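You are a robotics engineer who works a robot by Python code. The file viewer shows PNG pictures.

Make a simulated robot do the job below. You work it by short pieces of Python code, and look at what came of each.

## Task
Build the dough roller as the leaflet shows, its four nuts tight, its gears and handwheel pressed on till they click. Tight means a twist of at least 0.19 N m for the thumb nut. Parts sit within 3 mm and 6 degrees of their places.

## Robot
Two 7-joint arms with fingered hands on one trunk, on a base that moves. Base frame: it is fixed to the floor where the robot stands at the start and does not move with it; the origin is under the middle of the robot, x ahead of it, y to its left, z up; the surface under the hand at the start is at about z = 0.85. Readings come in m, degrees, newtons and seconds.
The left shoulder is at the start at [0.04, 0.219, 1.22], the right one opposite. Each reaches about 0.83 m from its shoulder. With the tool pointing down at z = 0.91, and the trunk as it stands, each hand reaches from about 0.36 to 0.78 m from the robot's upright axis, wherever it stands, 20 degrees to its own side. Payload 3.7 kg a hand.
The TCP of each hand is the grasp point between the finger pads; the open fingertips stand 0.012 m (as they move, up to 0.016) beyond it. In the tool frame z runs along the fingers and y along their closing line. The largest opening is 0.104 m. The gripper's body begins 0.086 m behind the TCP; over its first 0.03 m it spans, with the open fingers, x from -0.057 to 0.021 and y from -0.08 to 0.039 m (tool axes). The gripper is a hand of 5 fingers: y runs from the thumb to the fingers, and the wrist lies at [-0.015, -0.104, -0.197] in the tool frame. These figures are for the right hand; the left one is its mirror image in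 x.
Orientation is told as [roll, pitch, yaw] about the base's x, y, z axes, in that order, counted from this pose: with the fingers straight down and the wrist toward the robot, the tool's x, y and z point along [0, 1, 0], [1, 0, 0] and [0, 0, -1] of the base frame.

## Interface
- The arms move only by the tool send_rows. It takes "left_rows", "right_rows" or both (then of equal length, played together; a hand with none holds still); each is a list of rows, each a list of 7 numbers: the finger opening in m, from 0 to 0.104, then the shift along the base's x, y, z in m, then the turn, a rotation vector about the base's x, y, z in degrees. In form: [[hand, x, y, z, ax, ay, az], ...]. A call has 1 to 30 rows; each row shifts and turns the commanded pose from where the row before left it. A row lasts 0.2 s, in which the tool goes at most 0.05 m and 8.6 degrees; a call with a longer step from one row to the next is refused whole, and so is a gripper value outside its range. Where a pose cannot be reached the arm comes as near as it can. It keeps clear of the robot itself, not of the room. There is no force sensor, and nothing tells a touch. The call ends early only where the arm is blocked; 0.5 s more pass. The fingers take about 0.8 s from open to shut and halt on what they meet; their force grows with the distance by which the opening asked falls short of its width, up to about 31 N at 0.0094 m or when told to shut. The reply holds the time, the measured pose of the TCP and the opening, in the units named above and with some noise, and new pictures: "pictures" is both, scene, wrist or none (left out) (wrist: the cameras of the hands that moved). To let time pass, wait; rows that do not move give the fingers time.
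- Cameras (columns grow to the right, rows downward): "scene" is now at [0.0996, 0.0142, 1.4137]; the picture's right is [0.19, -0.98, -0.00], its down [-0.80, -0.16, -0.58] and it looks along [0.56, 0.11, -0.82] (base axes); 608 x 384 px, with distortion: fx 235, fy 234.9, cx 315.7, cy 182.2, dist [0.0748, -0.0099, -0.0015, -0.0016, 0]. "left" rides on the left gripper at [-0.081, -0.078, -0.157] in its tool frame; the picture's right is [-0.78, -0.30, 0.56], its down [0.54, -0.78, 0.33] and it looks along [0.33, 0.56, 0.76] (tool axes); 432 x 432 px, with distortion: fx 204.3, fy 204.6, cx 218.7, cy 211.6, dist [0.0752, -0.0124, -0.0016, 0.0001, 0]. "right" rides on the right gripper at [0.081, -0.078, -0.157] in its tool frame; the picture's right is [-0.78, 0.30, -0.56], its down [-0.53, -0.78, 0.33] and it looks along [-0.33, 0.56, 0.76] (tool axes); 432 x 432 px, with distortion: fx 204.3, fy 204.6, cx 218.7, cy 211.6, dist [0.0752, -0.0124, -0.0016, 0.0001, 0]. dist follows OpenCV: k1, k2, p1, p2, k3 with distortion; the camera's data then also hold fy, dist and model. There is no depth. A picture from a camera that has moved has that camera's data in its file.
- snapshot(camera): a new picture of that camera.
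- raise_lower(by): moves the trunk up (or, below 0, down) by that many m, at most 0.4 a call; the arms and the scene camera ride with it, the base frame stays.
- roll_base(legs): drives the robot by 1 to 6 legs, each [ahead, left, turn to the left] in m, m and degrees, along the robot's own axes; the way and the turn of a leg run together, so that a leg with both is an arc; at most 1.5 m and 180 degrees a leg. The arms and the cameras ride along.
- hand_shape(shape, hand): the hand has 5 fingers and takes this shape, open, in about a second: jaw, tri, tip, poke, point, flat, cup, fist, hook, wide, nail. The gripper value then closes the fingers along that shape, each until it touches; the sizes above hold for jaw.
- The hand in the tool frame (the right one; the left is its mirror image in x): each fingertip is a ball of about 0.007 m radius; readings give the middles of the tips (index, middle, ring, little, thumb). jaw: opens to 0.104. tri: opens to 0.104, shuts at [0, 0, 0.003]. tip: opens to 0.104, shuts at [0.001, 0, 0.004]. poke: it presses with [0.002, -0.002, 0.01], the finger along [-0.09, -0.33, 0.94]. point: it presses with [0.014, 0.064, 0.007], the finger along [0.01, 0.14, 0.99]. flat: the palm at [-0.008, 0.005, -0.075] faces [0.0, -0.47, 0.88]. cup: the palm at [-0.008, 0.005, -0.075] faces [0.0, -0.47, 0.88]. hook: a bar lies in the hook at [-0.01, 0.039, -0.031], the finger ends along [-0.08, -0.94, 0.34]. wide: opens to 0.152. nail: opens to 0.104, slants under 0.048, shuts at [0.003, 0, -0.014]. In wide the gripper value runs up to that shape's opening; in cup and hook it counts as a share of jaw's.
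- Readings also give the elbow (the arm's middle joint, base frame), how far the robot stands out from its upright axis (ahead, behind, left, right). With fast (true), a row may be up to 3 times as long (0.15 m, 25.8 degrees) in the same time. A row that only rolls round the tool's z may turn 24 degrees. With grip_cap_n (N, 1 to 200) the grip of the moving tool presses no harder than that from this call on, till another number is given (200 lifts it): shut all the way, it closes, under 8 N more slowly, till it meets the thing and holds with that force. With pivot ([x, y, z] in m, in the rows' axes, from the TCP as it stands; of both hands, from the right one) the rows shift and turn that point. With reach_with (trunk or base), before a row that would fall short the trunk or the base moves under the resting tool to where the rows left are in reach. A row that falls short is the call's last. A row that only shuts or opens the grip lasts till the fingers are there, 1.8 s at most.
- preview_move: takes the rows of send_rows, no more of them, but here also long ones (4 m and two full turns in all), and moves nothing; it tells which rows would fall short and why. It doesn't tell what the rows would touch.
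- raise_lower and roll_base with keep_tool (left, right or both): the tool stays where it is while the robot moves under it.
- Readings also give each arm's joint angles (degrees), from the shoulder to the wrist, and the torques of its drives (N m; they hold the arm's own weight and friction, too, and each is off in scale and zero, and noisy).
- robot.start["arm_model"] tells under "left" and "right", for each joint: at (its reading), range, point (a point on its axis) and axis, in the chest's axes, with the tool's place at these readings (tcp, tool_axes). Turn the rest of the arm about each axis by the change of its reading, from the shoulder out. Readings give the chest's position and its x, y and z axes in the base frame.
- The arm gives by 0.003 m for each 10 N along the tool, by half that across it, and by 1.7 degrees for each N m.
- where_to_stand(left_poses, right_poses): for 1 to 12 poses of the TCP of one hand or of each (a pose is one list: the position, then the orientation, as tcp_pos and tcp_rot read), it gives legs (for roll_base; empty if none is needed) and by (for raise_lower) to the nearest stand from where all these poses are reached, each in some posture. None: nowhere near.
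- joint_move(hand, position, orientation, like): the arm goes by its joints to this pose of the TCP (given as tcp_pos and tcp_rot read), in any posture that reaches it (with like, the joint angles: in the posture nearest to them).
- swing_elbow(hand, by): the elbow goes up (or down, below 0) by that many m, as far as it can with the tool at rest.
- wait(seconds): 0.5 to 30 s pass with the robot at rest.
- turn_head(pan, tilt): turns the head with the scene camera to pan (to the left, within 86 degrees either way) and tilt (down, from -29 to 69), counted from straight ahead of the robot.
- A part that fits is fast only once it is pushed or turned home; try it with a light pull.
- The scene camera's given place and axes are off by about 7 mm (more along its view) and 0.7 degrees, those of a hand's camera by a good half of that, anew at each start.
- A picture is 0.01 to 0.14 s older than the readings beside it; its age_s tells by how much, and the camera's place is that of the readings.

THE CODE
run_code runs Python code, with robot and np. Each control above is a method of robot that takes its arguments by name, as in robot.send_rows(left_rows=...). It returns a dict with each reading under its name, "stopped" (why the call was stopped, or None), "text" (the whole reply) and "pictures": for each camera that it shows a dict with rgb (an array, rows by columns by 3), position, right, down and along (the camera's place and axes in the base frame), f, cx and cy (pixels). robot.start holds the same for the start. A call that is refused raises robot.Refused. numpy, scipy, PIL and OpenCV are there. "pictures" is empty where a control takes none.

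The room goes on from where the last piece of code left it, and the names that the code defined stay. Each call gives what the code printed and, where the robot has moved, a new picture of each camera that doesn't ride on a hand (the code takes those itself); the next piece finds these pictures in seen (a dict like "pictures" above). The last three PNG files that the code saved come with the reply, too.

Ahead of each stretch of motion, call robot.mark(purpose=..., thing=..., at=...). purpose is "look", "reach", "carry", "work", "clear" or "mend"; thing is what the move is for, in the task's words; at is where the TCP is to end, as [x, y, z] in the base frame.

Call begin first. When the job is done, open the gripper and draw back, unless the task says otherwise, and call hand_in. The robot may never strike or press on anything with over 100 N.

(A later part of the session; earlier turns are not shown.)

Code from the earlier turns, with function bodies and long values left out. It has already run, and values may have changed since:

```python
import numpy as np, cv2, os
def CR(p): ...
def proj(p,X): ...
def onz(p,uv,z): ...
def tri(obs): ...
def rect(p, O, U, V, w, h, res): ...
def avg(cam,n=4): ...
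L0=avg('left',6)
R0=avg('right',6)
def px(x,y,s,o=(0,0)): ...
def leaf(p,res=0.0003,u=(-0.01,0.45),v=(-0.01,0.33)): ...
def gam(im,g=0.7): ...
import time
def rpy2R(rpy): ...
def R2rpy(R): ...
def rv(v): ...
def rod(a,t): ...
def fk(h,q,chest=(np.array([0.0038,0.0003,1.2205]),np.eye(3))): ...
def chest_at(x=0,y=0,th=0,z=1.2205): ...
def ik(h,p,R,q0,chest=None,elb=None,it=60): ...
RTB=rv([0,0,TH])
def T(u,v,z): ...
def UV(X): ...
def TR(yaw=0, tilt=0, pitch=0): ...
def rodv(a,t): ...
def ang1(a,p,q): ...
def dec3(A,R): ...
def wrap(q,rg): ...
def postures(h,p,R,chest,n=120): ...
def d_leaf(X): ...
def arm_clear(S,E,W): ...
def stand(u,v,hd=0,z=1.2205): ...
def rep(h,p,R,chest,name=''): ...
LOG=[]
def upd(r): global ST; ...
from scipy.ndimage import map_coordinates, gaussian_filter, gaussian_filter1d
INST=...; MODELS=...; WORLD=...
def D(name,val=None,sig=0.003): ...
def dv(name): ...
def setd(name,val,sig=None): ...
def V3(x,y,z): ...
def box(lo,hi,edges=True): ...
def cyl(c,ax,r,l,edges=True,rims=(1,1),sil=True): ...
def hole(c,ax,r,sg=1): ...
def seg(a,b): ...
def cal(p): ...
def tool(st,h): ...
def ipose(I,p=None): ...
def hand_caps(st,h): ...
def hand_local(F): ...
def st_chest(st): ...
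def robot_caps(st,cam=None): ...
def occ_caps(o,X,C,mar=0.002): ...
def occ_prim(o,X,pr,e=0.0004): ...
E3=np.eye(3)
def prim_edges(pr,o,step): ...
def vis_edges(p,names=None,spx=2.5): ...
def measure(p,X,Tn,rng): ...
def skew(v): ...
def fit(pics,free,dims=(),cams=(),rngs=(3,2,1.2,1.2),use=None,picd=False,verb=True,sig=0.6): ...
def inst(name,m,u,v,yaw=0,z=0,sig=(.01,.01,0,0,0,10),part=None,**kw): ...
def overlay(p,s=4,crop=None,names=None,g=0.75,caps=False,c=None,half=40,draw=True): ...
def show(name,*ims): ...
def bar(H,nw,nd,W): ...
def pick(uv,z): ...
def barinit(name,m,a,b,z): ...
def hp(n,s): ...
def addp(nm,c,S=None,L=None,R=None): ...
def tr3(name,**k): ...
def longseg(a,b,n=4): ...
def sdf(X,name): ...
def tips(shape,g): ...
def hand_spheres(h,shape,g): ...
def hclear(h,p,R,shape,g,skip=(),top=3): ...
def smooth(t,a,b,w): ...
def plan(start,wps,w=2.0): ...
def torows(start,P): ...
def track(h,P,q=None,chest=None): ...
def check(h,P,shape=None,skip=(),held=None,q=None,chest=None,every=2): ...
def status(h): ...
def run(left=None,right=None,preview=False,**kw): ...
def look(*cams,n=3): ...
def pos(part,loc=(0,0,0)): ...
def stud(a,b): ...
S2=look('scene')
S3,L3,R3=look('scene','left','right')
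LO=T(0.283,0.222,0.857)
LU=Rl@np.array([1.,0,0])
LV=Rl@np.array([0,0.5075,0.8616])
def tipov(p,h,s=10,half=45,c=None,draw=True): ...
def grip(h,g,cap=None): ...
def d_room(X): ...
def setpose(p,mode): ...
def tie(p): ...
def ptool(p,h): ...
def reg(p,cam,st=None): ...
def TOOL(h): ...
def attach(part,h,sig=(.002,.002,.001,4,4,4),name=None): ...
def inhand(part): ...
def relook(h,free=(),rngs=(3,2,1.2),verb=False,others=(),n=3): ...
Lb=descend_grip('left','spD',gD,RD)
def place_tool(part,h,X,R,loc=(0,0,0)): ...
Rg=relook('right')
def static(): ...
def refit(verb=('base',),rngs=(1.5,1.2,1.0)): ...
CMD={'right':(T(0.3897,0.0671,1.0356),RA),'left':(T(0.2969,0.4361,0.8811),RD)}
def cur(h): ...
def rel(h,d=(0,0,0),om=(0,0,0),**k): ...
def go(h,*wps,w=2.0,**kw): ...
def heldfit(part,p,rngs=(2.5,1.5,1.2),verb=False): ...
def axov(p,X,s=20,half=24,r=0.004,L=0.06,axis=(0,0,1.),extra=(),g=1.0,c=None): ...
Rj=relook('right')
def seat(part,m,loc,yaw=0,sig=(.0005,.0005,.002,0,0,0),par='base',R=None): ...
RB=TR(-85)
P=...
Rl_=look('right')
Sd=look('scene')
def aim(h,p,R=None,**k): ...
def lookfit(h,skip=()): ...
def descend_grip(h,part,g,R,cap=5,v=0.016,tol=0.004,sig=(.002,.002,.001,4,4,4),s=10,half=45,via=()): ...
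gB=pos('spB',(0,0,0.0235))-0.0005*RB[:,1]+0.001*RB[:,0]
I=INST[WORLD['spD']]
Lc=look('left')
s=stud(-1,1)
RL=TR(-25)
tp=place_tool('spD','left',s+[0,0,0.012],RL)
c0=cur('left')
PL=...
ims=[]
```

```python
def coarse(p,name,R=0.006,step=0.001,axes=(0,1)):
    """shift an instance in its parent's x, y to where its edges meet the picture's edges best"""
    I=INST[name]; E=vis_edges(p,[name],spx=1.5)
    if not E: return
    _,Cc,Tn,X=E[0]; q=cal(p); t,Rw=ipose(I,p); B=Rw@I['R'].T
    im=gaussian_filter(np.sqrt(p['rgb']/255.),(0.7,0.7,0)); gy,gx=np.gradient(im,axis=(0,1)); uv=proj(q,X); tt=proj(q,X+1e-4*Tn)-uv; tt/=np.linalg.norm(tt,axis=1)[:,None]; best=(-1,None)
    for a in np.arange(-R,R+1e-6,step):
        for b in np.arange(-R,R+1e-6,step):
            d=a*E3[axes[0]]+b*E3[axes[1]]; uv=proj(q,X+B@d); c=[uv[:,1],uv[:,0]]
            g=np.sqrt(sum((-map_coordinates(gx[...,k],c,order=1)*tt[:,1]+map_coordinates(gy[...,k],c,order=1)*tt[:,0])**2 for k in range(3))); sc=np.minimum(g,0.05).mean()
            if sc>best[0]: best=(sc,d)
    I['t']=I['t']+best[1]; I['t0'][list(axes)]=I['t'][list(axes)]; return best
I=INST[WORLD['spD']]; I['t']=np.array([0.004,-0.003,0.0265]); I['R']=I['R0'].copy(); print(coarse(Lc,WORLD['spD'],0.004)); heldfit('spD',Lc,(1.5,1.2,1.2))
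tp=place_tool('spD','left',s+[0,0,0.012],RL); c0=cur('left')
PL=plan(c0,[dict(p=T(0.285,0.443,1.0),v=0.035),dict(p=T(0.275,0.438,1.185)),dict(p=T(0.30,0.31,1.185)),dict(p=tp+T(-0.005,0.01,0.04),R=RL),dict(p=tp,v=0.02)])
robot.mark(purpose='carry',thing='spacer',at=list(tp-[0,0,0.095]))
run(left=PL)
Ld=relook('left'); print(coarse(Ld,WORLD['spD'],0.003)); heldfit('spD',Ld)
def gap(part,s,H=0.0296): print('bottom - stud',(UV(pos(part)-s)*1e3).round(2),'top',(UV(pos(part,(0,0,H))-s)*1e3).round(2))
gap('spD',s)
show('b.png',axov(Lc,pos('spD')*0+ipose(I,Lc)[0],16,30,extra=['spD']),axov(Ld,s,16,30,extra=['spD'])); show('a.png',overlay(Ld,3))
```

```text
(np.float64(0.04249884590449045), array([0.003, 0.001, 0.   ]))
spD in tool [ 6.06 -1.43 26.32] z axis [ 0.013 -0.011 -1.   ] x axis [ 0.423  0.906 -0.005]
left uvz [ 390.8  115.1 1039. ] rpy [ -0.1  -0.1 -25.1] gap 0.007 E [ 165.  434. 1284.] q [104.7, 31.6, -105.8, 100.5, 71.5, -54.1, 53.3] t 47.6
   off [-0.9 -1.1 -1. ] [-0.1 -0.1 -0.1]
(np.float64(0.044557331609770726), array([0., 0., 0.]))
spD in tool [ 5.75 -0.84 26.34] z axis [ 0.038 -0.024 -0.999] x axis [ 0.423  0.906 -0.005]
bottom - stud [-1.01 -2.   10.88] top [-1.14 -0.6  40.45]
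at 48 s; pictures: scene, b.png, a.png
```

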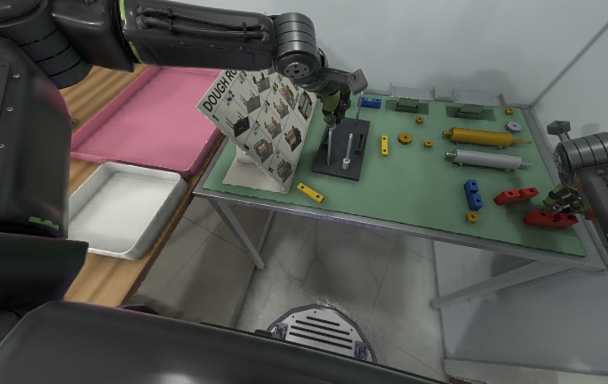

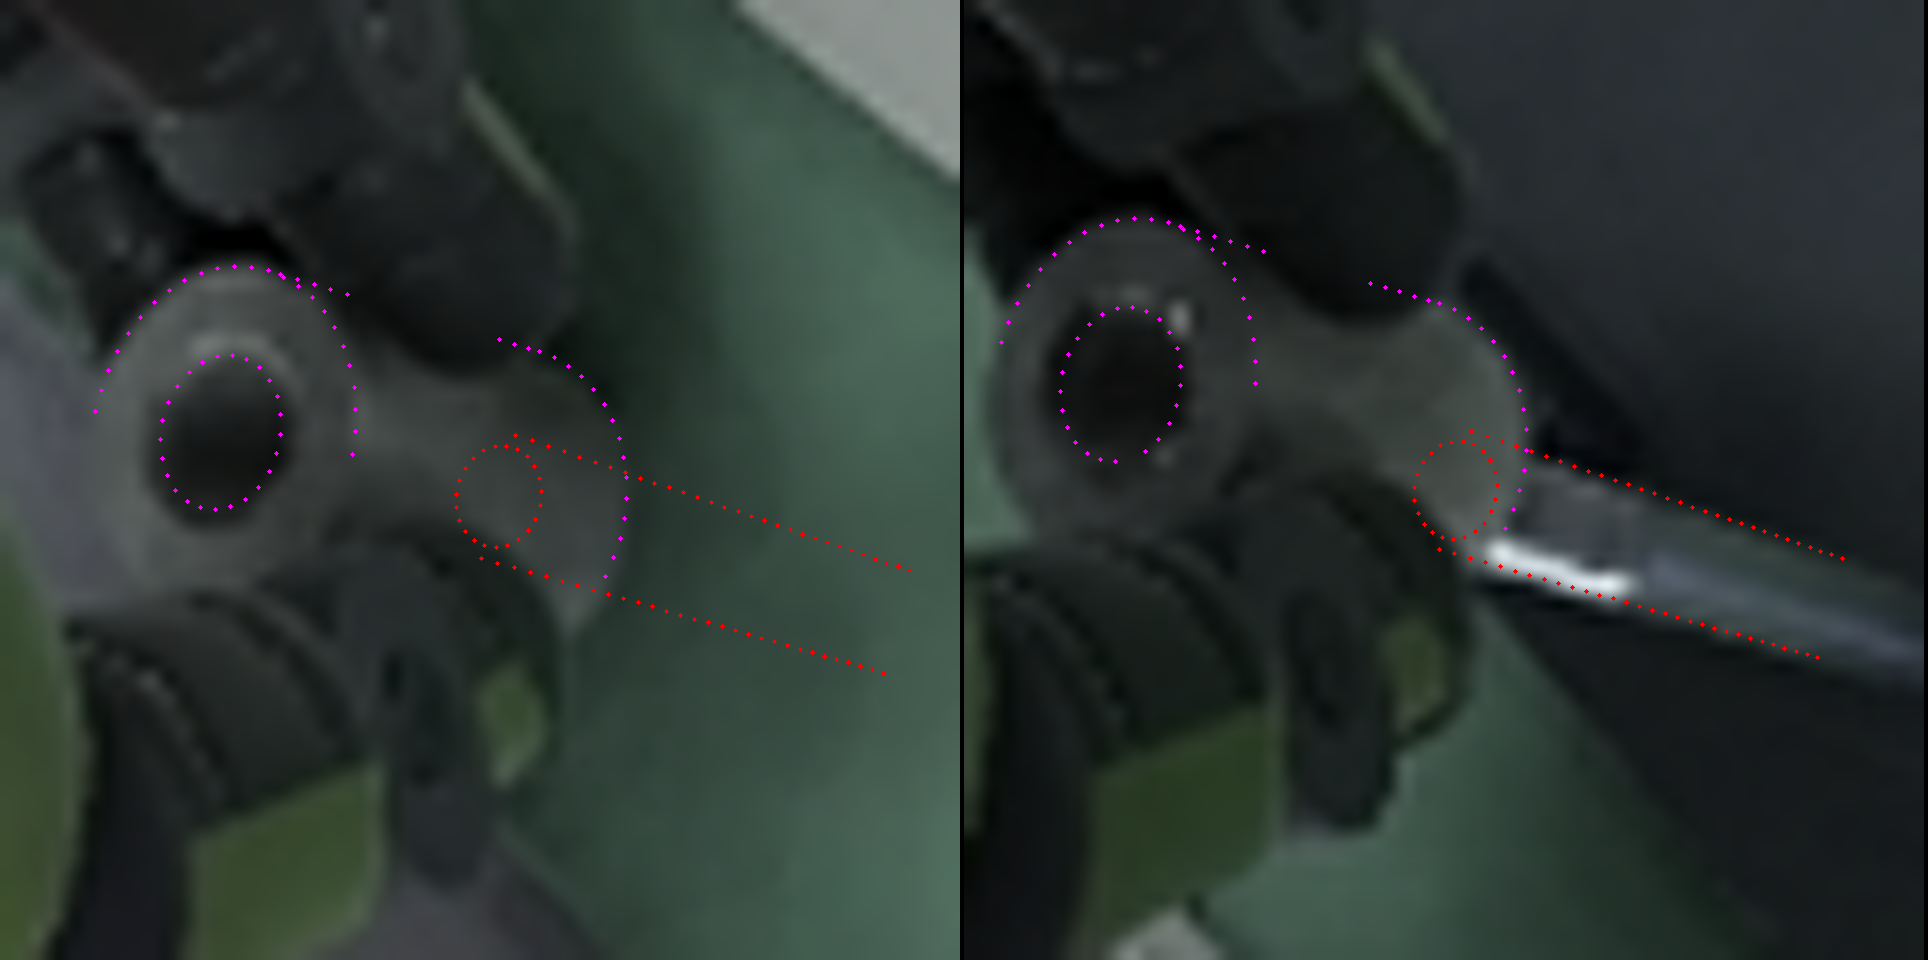

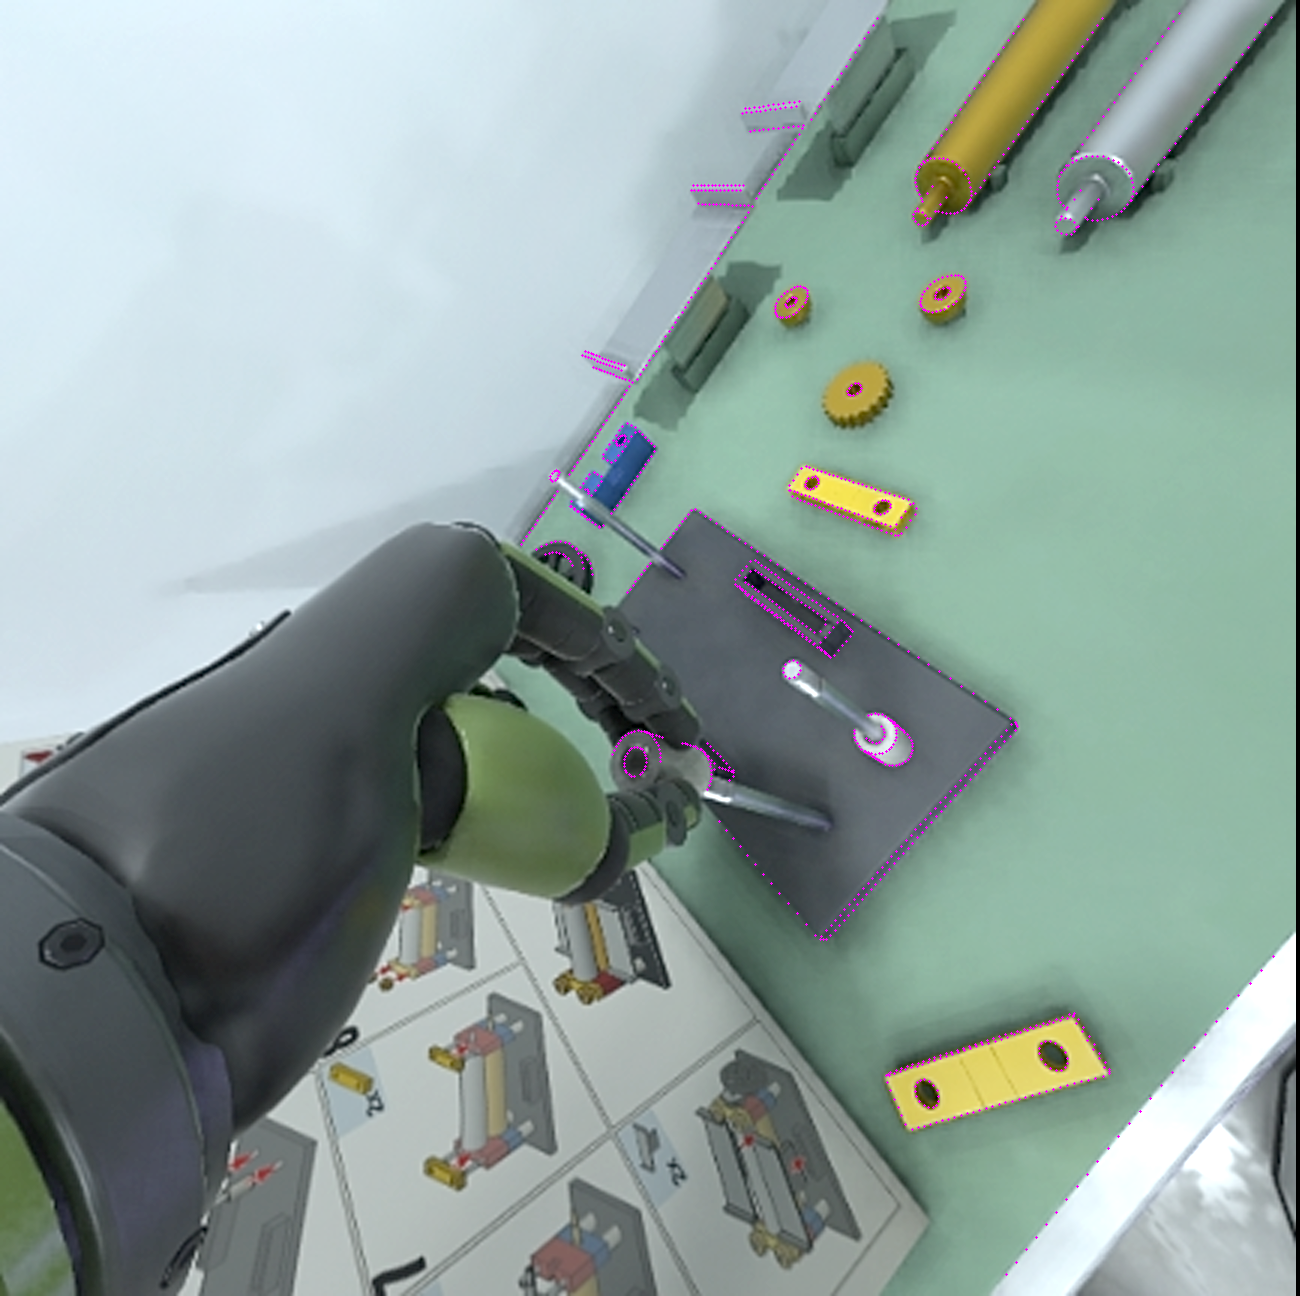

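```python
def align(h,part,X,loc=(0,0,0),om=(0,0,0),**k):
    """waypoint that turns the held part by om (base axes, deg) and brings its local point to X"""
    a,B=TOOL(h); Rc_=rv(om); Y=pos(part,loc); a2=np.array(X)-Rc_@(Y-a)
    return dict(p=a2+CMD[h][0]-a,R=Rc_@CMD[h][1],**k)
def upright(part,f=1.0):
    z=ipose(INST[WORLD[part]])[1][:,2]; return np.degrees(np.cross(z,[0,0,1]))*f
go('left',align('left','spD',s+[0,0,0.003],om=upright('spD',0.6),v=0.005),w=1)
Le=relook('left'); heldfit('spD',Le); gap('spD',s); im1=axov(Le,s,16,30,extra=['spD'])
e=pos('spD')-s
if np.hypot(e[0],e[1])<0.0015:
    go('left',align('left','spD',s+[0,0,0.0],v=0.003),align('left','spD',s+[0,0,-0.012],v=0.004),w=1)
    Lf=relook('left'); heldfit('spD',Lf); gap('spD',s); show('b.png',im1,axov(Lf,s,16,30,extra=['spD']))
else: show('b.png',im1)
```

```text
left uvz [ 390.8  117.3 1033.4] rpy [  0.9   0.8 -25.1] gap 0.0073 E [ 165.  430. 1283.] q [104.3, 31.0, -106.3, 99.8, 71.4, -54.7, 52.8] t 48.5
   off [-2.1 -0.1  1.5] [-0.5  0.1 -0.1]
spD in tool [ 5.85 -1.15 26.32] z axis [ 0.025 -0.006 -1.   ] x axis [0.422 0.906 0.005]
bottom - stud [-0.58  1.16  4.48] top [-0.23  1.28 34.08]
left uvz [ 391.   117.4 1017.5] rpy [  1.    0.8 -25.1] gap 0.0073 E [ 168.  429. 1274.] q [102.5, 30.7, -106.8, 99.6, 69.1, -53.7, 53.8] t 50.1
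   off [-2.4  1.1  2.1] [-0.4  0.1 -0.1]
spD in tool [ 5.83 -1.   26.26] z axis [ 0.022 -0.017 -1.   ] x axis [ 0.422  0.906 -0.006]
bottom - stud [  0.64   0.79 -11.44] top [ 0.64  0.95 18.16]
at 50 s; pictures: scene, b.png
```

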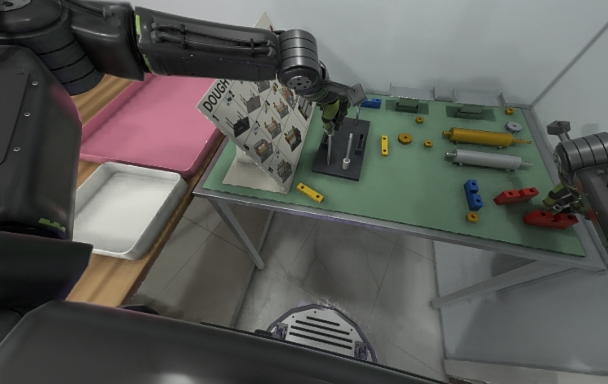

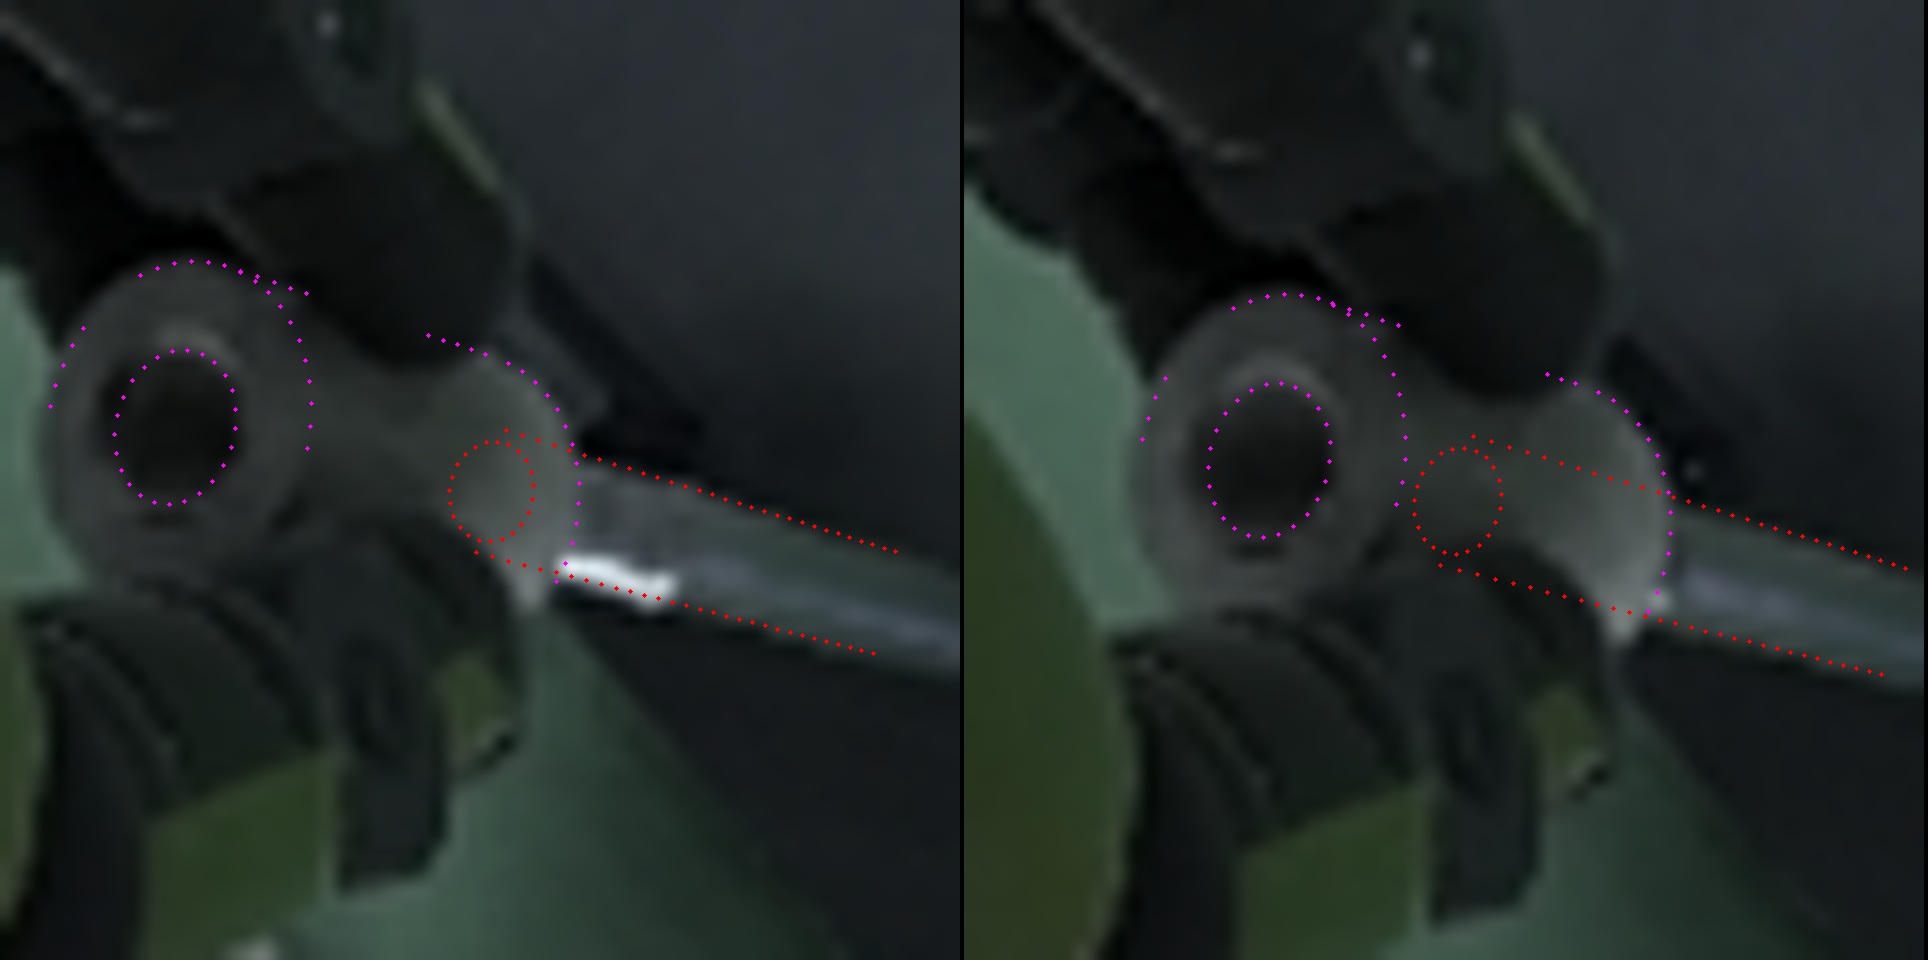

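```python
a,B=TOOL('left'); dz=(s[2]-0.058)-a[2]
go('left',rel('left',(-0.0003,-0.0005,dz),v=0.014))
Lg=relook('left'); heldfit('spD',Lg); gap('spD',s)
robot.mark(purpose='clear',thing='spacer',at=list(CMD['left'][0]+[0,0,0.085]))
grip('left',0.040); seat('spD','spacer',(-dv('sl')/2,dv('sw')/2,dv('bH')))
Lh=relook('left'); show('b.png',overlay(Lh,4,(150,170,350,340)))
refit(('base','spC','wheel','blue2'))
gC=pos('spC',(0,0,0.0235)); print(UV(gC)); res=[]
for sh in ('tri','tip'):
  for y in range(-60,91,15):
    for ti in (-20,-10,0,10,20):
        for pi in (0,10,20):
            c=hclear('left',gC,TR(y,ti,pi),sh,0.034,skip=('spC','table'),top=2); res.append((c[0][0],sh,y,ti,pi,c))
for key in [lambda r:r[3]==0 and r[4]==0,lambda r:r[4]==0,lambda r:r[4]==10,lambda r:r[4]==20]:
    for r_ in sorted([r_ for r_ in res if key(r_) and r_[1]=='tri'],reverse=True)[:4]: print(r_)
    print()
```

```text
left uvz [391.7 116.6 944.3] rpy [  1.    0.8 -25.2] gap 0.0073 E [ 177.  420. 1234.] q [94.2, 29.5, -109.8, 97.7, 58.2, -48.9, 59.2] t 52.1
   off [-1.3  0.7  1.6] [-0.4  0.1 -0.2]
spD in tool [ 5.91 -1.18 26.29] z axis [ 0.035 -0.001 -0.999] x axis [0.422 0.906 0.014]
bottom - stud [  0.43   0.16 -83.82] top [  1.02   0.48 -54.23]
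left uvz [391.8 116.9 944.4] rpy [  1.    0.8 -25.1] gap 0.0406 E [ 177.  420. 1234.] q [94.2, 29.5, -109.8, 97.7, 58.2, -48.9, 59.2] t 53.8
   tips [[-0.0086, 0.0266, 0.0045], [0.0072, 0.0268, 0.0043], [0.0252, -0.0061, -0.0552], [0.0359, -0.008, -0.0627], [-0.0005, -0.0278, 0.0035]]
dims zt=858.4(2.4) blueH=27.6(0.1) nw=13.2(0.1) nd=12.0(3.0) barW=17.7(0.0) barL=79.7(0.1) sw=52.0(0.1) rh=4.6(0.0) redH=40.9(0.1) capH=11.5(0.1) capW=18.0(0.0) spR=9.5(0.0) spH=29.5(0.2) spr=4.4(0.1) nutR=12.4(0.0) nutH=14.4(0.1) nutr=4.0(0.1) gearR=20.0(3.0) gearH=11.7(0.2) gearr=4.4(0.1) bL=248.4(0.2) bW=139.1(0.1) bH=12.8(0.1) sl=183.6(0.3) sH=144.1(0.2) rR=19.4(0.1) rL=160.0(0.2) aR=5.6(0.1) aS=21.8(0.1) aL=22.8(1.9) gR=4.0(0.1) gL=17.8(2.3) wR=4.6(0.5) wL=17.8(2.3) gLs=16.0(1.9) tL=143.8(0.2) tW=60.6(2.9) tT=1.8(0.3) lH=11.0(0.2) lT=3.7(0.1) tabL=60.0(3.0) tabT=4.0(3.0) tabH=60.0(3.0) whR=43.9(0.1) whH=11.4(0.1) whr=33.8(0.1) hubR=11.2(0.2) hubH=8.8(0.1) hubr=3.5(0.2) kY=52.1(0.1) kL=71.0(0.2) kW=18.3(0.1) kH=35.1(0.1) kl=62.0(0.4) kw=9.2(0.1) tipR=3.1(0.0) mU=518.3(0.4) mV=969.7(8.9)
scene [ 2.8 -2.7 -0.5] [-0.54  0.08 -0.01] sd [0.5 1.4 2.1] [0.03 0.04 0.04]
left [ 0.9 -2.3  0.1] [-0.24  0.04 -0.21] sd [1.4 0.9 1.9] [0.04 0.04 0.04]
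right [-2.3 -0.6 -1.4] [ 0.24  0.26 -0.05] sd [1.4 0.9 1.9] [0.03 0.03 0.04]
blue2 uvz [696.7  22.4 858.4] rpy [-0.   0.  89.9] sd [0.49 0.47 0.  ] [0.  0.  0.2] n 1088 mad 0.13
spC uvz [750.4 238.5 858.4] rpy [-0. -0. -0.] sd [0.7  0.59 0.  ] [0. 0. 0.] n 369 mad 0.18
base uvz [482.4  90.2 858.4] rpy [-0.   0.  -3.7] sd [0.39 0.38 0.  ] [0. 0. 0.] n 5502 mad 0.17
wheel uvz [691.3 131.7 858.4] rpy [ 0. -0. -0.] sd [0.52 0.5  0.  ] [0. 0. 0.] n 2275 mad 0.11
[0.7504 0.2385 0.8819]
(-5.3, 'tri', 45, 0, 0, [(-5.3, 'leaflet', 'palm3'), (-3.3, 'wallB', 'ix1')])
(-7.3, 'tri', 30, 0, 0, [(-7.3, 'wallB', 'ix1'), (0.5, 'leaflet', 'lit2')])
(-8.6, 'tri', 0, 0, 0, [(-8.6, 'wallB', 'mid1'), (-3.3, 'leaflet', 'thb2')])
(-8.9, 'tri', 15, 0, 0, [(-8.9, 'wallB', 'ix1'), (0.6, 'leaflet', 'thb2')])

(-5.3, 'tri', 45, 0, 0, [(-5.3, 'leaflet', 'palm3'), (-3.3, 'wallB', 'ix1')])
(-6.5, 'tri', -15, 20, 0, [(-6.5, 'wallB', 'mid1'), (-5.5, 'leaflet', 'thb2')])
(-6.9, 'tri', -30, 20, 0, [(-6.9, 'leaflet', 'thb2'), (-2.0, 'wallB', 'mid1')])
(-7.3, 'tri', 30, 0, 0, [(-7.3, 'wallB', 'ix1'), (0.5, 'leaflet', 'lit2')])

(-3.0, 'tri', 45, 10, 10, [(-3.0, 'wallB', 'ix1'), (6.7, 'leaflet', 'lit2')])
(-3.5, 'tri', 15, 0, 10, [(-3.5, 'leaflet', 'palm3'), (-2.4, 'wallB', 'ix1')])
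(-4.3, 'tri', 15, 10, 10, [(-4.3, 'wallB', 'ix1'), (-0.0, 'leaflet', 'thb2')])
(-4.5, 'tri', 0, 20, 10, [(-4.5, 'leaflet', 'thb2'), (-2.0, 'wallB', 'ix1')])

(2.1, 'tri', 45, 10, 20, [(2.1, 'wallB', 'ix1'), (3.5, 'leaflet', 'lit1')])
(1.5, 'tri', 30, 10, 20, [(1.5, 'wallB', 'ix1'), (3.6, 'leaflet', 'lit2')])
(-0.9, 'tri', 15, 20, 20, [(-0.9, 'leaflet', 'thb2'), (0.3, 'wallB', 'ix1')])
(-2.2, 'tri', 30, 20, 20, [(-2.2, 'wallB', 'ix1'), (4.6, 'leaflet', 'thb2')])
at 54 s; pictures: scene, b.png
```

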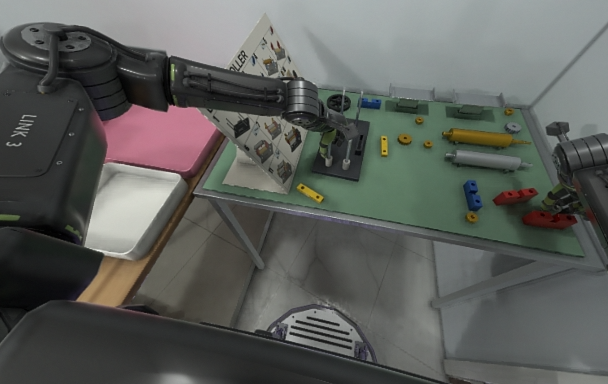

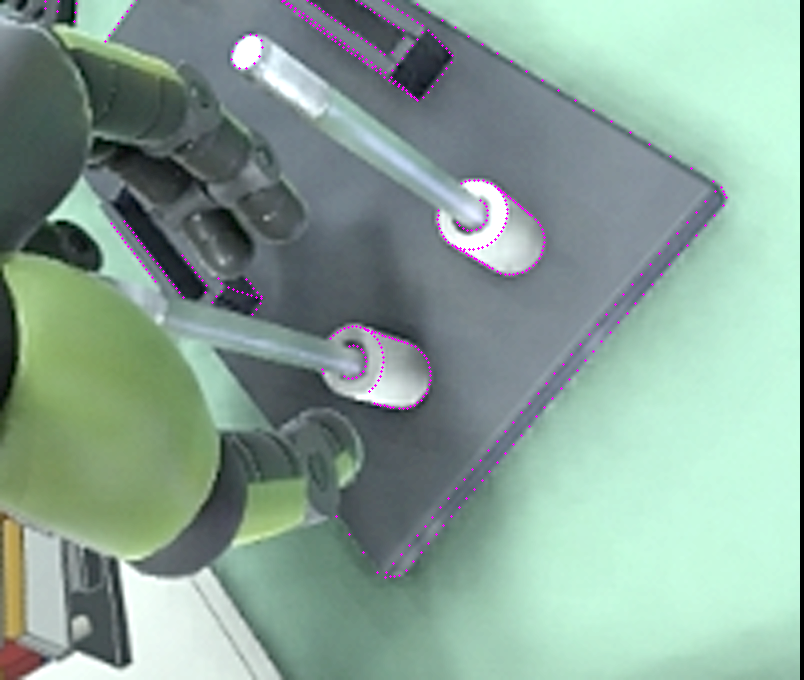

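```python
for obs in ([(L3,px(330,243,2)),(Rg,px(862,115,3)),(Ld,px(175,588,3))],[(L3,px(330,243,2)),(Rg,px(862,115,3))],[(Rg,px(862,115,3)),(Ld,px(175,588,3))]):
    X,e=tri([(cal(p),a) for p,a in obs]); print(UV(X),e)
MODELS['leaf']=[box((0,0,-D('lfT',0.004)),(D('lfW',0.428,0.01),D('lfH',0.300,0.01),0))]
Rlf=np.c_[LU,LV,np.cross(LU,LV)]; t=LO-[0,0,dv('zt')]
INST['leaf']=dict(m='leaf',t=t,R=Rlf,t0=t.copy(),R0=Rlf.copy(),sig=np.r_[.005,.005,.005,np.radians([2,1,2])],ax=RTB)
LP=[S2,S3,L3,L0,Rg,Rj,Ld,Lh,Sd,R3]
for p in LP: p['inst']=p['inst']+['leaf']
fit(LP,['leaf'],['lfW','lfH','lfT'],rngs=(4,3,2,1.5,1.2))
t,R=ipose(INST['leaf']); print([(UV(t+R@np.array([a*dv('lfW'),b*dv('lfH'),0]))*1e3).round(1) for a in (0,1) for b in (0,1)])
show('a.png',overlay(Rj,7,(170,0,300,160)),overlay(L3,7,(100,100,240,220)))
show('b.png',overlay(Ld,7,(20,120,200,230)),overlay(Rg,4,(200,0,330,200)))
```

```text
[0.7638 0.266  1.0647] [array([-0.4,  0.5]), array([-0.8,  4.7]), array([-3.7,  0.3])]
[0.7412 0.26   1.0754] [array([-0.6,  1. ]), array([1. , 1.1])]
[0.8021 0.2807 1.0545] [array([-1.5,  3.8]), array([-3.6, -0. ])]
dims lfW=422.2(1.0) lfH=302.4(0.3) lfT=1.5(0.5)
leaf uvz [283.  218.3 856.7] rpy [59.3 -0.  -0.4] sd [0.16 0.25 0.48] [0.1 0.1 0.1] n 879 mad 0.31
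[array([283. , 218.3, 856.7]), array([ 284.1,  372.7, 1116.7]), array([705.1, 215. , 856.8]), array([ 706.3,  369.3, 1116.8])]
at 54 s; pictures: a.png, b.png
```

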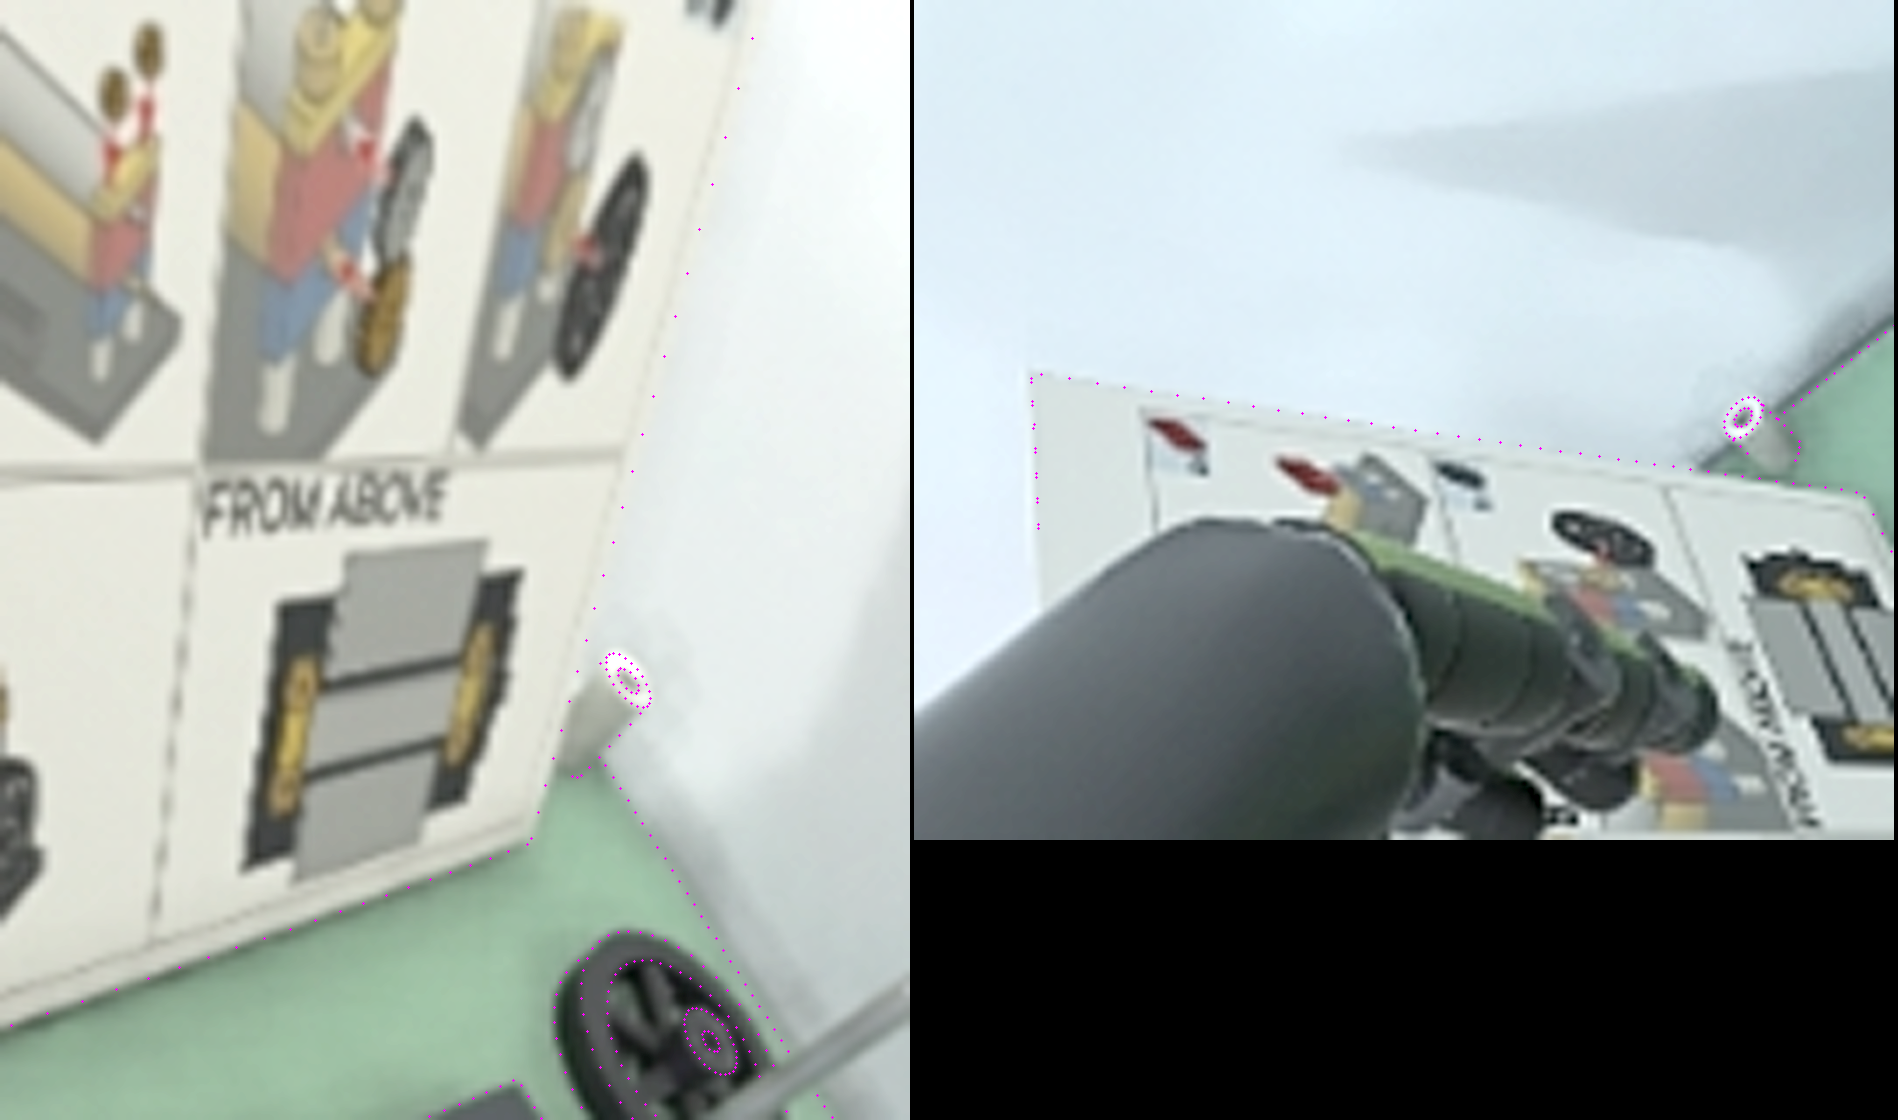

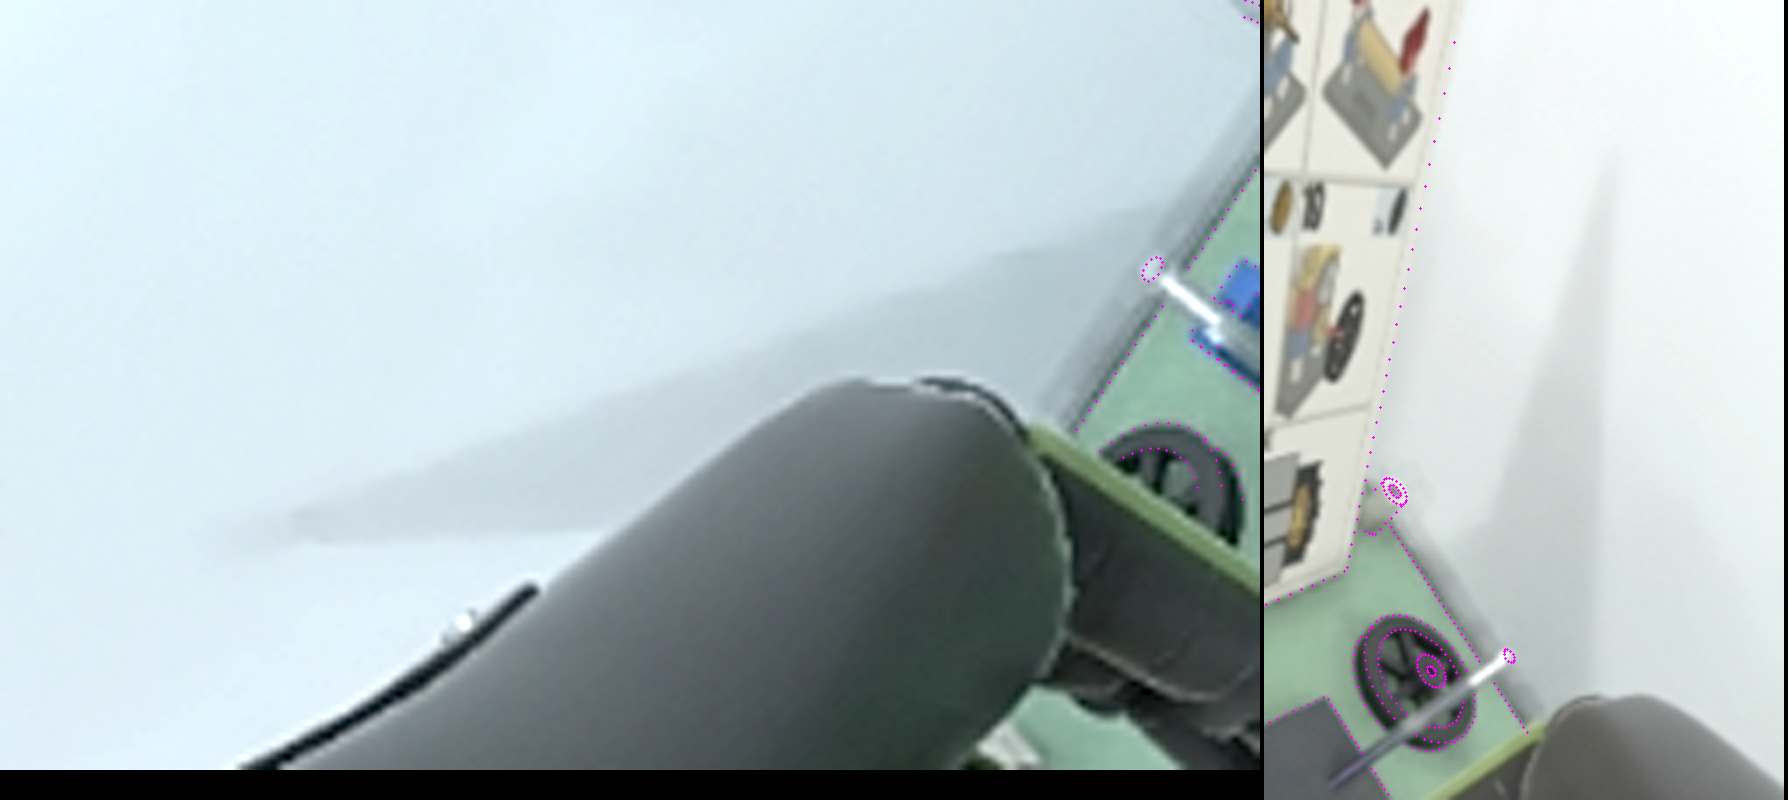

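```python
LO=t.copy(); LU,LV=R[:,0].copy(),R[:,1].copy(); LN=R[:,2]*np.sign(R[2,2]); LW,LH=0.424,0.304
for p in LP: p['inst']=[n for n in p['inst'] if n!='leaf']
INST.pop('leaf')
def wallpatch(p,u): 
    im=rect(cal(p),T(u,0.31,1.10),T(0,-1,0),[0,0,-1],0.16,0.15,0.001).astype(float).mean(2); g=gaussian_filter(im,2)-gaussian_filter(im,12); return g
for pa,pb in ((L3,Rg),(L3,Ld),(S2,Rg),(L0,Rg),(S2,L3),(L0,L3),(R0,Rg)):
    sc=[]
    us=np.arange(0.76,0.83,0.002)
    for u in us:
        a=wallpatch(pa,u)[15:-15,15:-15]; b=wallpatch(pb,u)[15:-15,15:-15]; a=np.clip(a,-4,4); b=np.clip(b,-4,4); sc.append(np.corrcoef(a.ravel(),b.ravel())[0,1])
    print(pa['id'],pb['id'],us[np.argmax(sc)].round(3),np.max(sc).round(2))
show('a.png',*[gam(rect(cal(p),T(0.79,0.33,1.12),T(0,-1,0),[0,0,-1],0.22,0.28,0.0006),3) for p in (L3,Rg,Ld,S2,L0)])
t,R=ipose(INST['mat']); print('mat back',UV(t+R@[dv('mU')/2,0.24,0]),'right',UV(t+R@[0,-dv('mV')/2,0]),'front',UV(t+R@[-dv('mU')/2,0,0]))
print('rim',[UV(onz(cal(Rl_),px(*a,3),dv('zt')-0.002)) for a in [(300,363),(300,335),(300,310)]])
```

```text
p5 p18 0.78 0.95
p5 p28 0.818 0.75
p3 p18 0.788 0.9
p1 p18 0.796 0.13
p3 p5 0.792 0.85
p1 p5 0.796 0.13
numpy/lib/_function_base_impl.py:3065: RuntimeWarning: invalid value encountered in divide
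  c /= stddev[:, None]
numpy/lib/_function_base_impl.py:3066: RuntimeWarning: invalid value encountered in divide
  c /= stddev[None, :]
p2 p18 0.76 nan
mat back [0.7693 0.2386 0.8584] right [ 0.5038 -0.484   0.8584] front [0.2489 0.0031 0.8584]
rim [array([ 0.5135, -0.5173,  0.8564]), array([ 0.5209, -0.5276,  0.8564]), array([ 0.5278, -0.537 ,  0.8564])]
at 54 s; pictures: a.png
```

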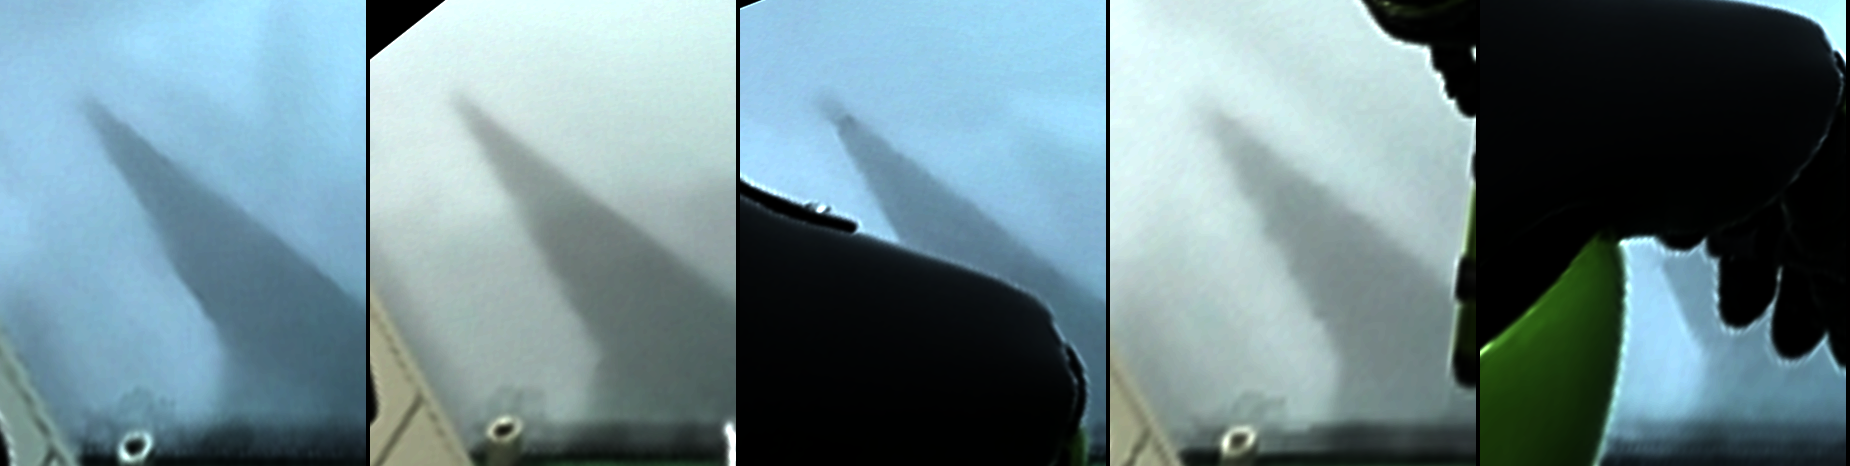

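```python
WALLU=0.788; WALLV=-0.514
def d_leaf(X):
    Y=X-LO; a=Y@LU; b=Y@LV; c=Y@LN+0.002
    return np.sqrt(np.maximum(0,np.maximum(-a,a-LW))**2+np.maximum(0,np.maximum(-b,b-LH))**2+np.maximum(0,np.abs(c)-0.002)**2)
gC=pos('spC',(0,0,0.0235)); out={}
for h in ('left','right'):
  for sh in ('tri','tip'):
    Ph,rh_,N=hand_spheres(h,sh,0.032); res=[]
    for y in range(-120,121,10):
      for ti in range(-50,51,5):
        for pi in range(-10,41,5):
            R=TR(y,ti,pi); X=Ph@R.T+gC; d=d_room(X)-rh_[:,None]; c=min(d[:,0].min(),d[:,2].min(),d[:,3].min()+0.004); res.append((round(c*1e3,1),y,ti,pi))
    out[h,sh]=res
    for pi in (0,10,15,20,25,30):
        b=sorted([r_ for r_ in res if r_[3]==pi],reverse=True)[:3]; b0=sorted([r_ for r_ in res if r_[3]==pi and abs(r_[2])<=5],reverse=True)[:1]; print(h,sh,b,'| small tilt',b0)
```

```text
left tri [(np.float64(-0.9), -20, 50, 0), (np.float64(-1.0), -110, 15, 0), (np.float64(-1.8), -20, 45, 0)] | small tilt [(np.float64(-3.1), 50, 0, 0)]
left tri [(np.float64(1.5), -110, 20, 10), (np.float64(0.9), -100, 15, 10), (np.float64(0.1), 50, 0, 10)] | small tilt [(np.float64(0.1), 50, 0, 10)]
left tri [(np.float64(1.1), -110, 20, 15), (np.float64(1.0), 50, 5, 15), (np.float64(0.2), -10, 50, 15)] | small tilt [(np.float64(1.0), 50, 5, 15)]
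left tri [(np.float64(3.5), 50, 5, 20), (np.float64(2.2), 40, 5, 20), (np.float64(1.6), 10, 10, 20)] | small tilt [(np.float64(3.5), 50, 5, 20)]
left tri [(np.float64(3.8), 50, 5, 25), (np.float64(3.5), 50, 10, 25), (np.float64(3.2), 30, 10, 25)] | small tilt [(np.float64(3.8), 50, 5, 25)]
left tri [(np.float64(6.1), 50, 10, 30), (np.float64(6.0), 40, 10, 30), (np.float64(4.7), 20, 15, 30)] | small tilt [(np.float64(2.8), 50, 5, 30)]
left tip [(np.float64(1.2), -20, 35, 0), (np.float64(1.0), -20, 40, 0), (np.float64(0.9), -20, 45, 0)] | small tilt [(np.float64(-2.9), 50, 0, 0)]
left tip [(np.float64(2.0), 50, 5, 10), (np.float64(1.5), -110, 20, 10), (np.float64(0.9), -100, 15, 10)] | small tilt [(np.float64(2.0), 50, 5, 10)]
left tip [(np.float64(4.4), 50, 5, 15), (np.float64(2.1), 40, 5, 15), (np.float64(1.1), -110, 20, 15)] | small tilt [(np.float64(4.4), 50, 5, 15)]
left tip [(np.float64(4.7), 50, 5, 20), (np.float64(4.4), 50, 10, 20), (np.float64(4.0), 40, 5, 20)] | small tilt [(np.float64(4.7), 50, 5, 20)]
left tip [(np.float64(6.9), 50, 10, 25), (np.float64(6.0), 40, 10, 25), (np.float64(4.9), 30, 10, 25)] | small tilt [(np.float64(3.8), 50, 5, 25)]
left tip [(np.float64(6.5), 20, 20, 30), (np.float64(6.4), 50, 10, 30), (np.float64(6.4), 40, 15, 30)] | small tilt [(np.float64(2.8), 50, 5, 30)]
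right tri [(np.float64(3.7), 100, -15, 0), (np.float64(3.0), 80, -20, 0), (np.float64(2.7), 90, -20, 0)] | small tilt [(np.float64(-0.8), -50, 5, 0)]
right tri [(np.float64(6.2), 90, -20, 10), (np.float64(5.2), 80, -20, 10), (np.float64(4.4), 100, -20, 10)] | small tilt [(np.float64(-2.5), 30, -5, 10)]
right tri [(np.float64(6.9), 60, -20, 15), (np.float64(6.8), 90, -20, 15), (np.float64(6.3), 70, -20, 15)] | small tilt [(np.float64(0.7), 30, -5, 15)]
right tri [(np.float64(9.1), 60, -20, 20), (np.float64(8.3), 70, -20, 20), (np.float64(7.4), 50, -15, 20)] | small tilt [(np.float64(4.1), 30, -5, 20)]
right tri [(np.float64(8.2), 80, -20, 25), (np.float64(8.2), 70, -20, 25), (np.float64(8.2), 60, -20, 25)] | small tilt [(np.float64(6.6), 40, -5, 25)]
right tri [(np.float64(6.5), 100, -25, 30), (np.float64(6.5), 90, -20, 30), (np.float64(6.5), 90, -25, 30)] | small tilt [(np.float64(6.3), 40, -5, 30)]
right tip [(np.float64(3.7), 100, -15, 0), (np.float64(3.4), 90, -20, 0), (np.float64(3.0), 80, -20, 0)] | small tilt [(np.float64(0.1), -50, 5, 0)]
right tip [(np.float64(6.8), 90, -20, 10), (np.float64(6.7), 100, -20, 10), (np.float64(5.3), 110, -20, 10)] | small tilt [(np.float64(-0.1), 20, 0, 10)]
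right tip [(np.float64(7.4), 100, -20, 15), (np.float64(6.9), 60, -20, 15), (np.float64(6.8), 90, -20, 15)] | small tilt [(np.float64(3.1), 20, 0, 15)]
right tip [(np.float64(9.9), 60, -20, 20), (np.float64(8.3), 70, -20, 20), (np.float64(7.4), 50, -15, 20)] | small tilt [(np.float64(7.1), 30, -5, 20)]
right tip [(np.float64(8.3), 100, -25, 25), (np.float64(8.3), 90, -25, 25), (np.float64(8.3), 80, -25, 25)] | small tilt [(np.float64(8.1), 30, 0, 25)]
right tip [(np.float64(6.6), 110, -30, 30), (np.float64(6.6), 100, -30, 30), (np.float64(6.6), 90, -30, 30)] | small tilt [(np.float64(6.3), 40, -5, 30)]
at 54 s; pictures: none, as the robot has not moved
```

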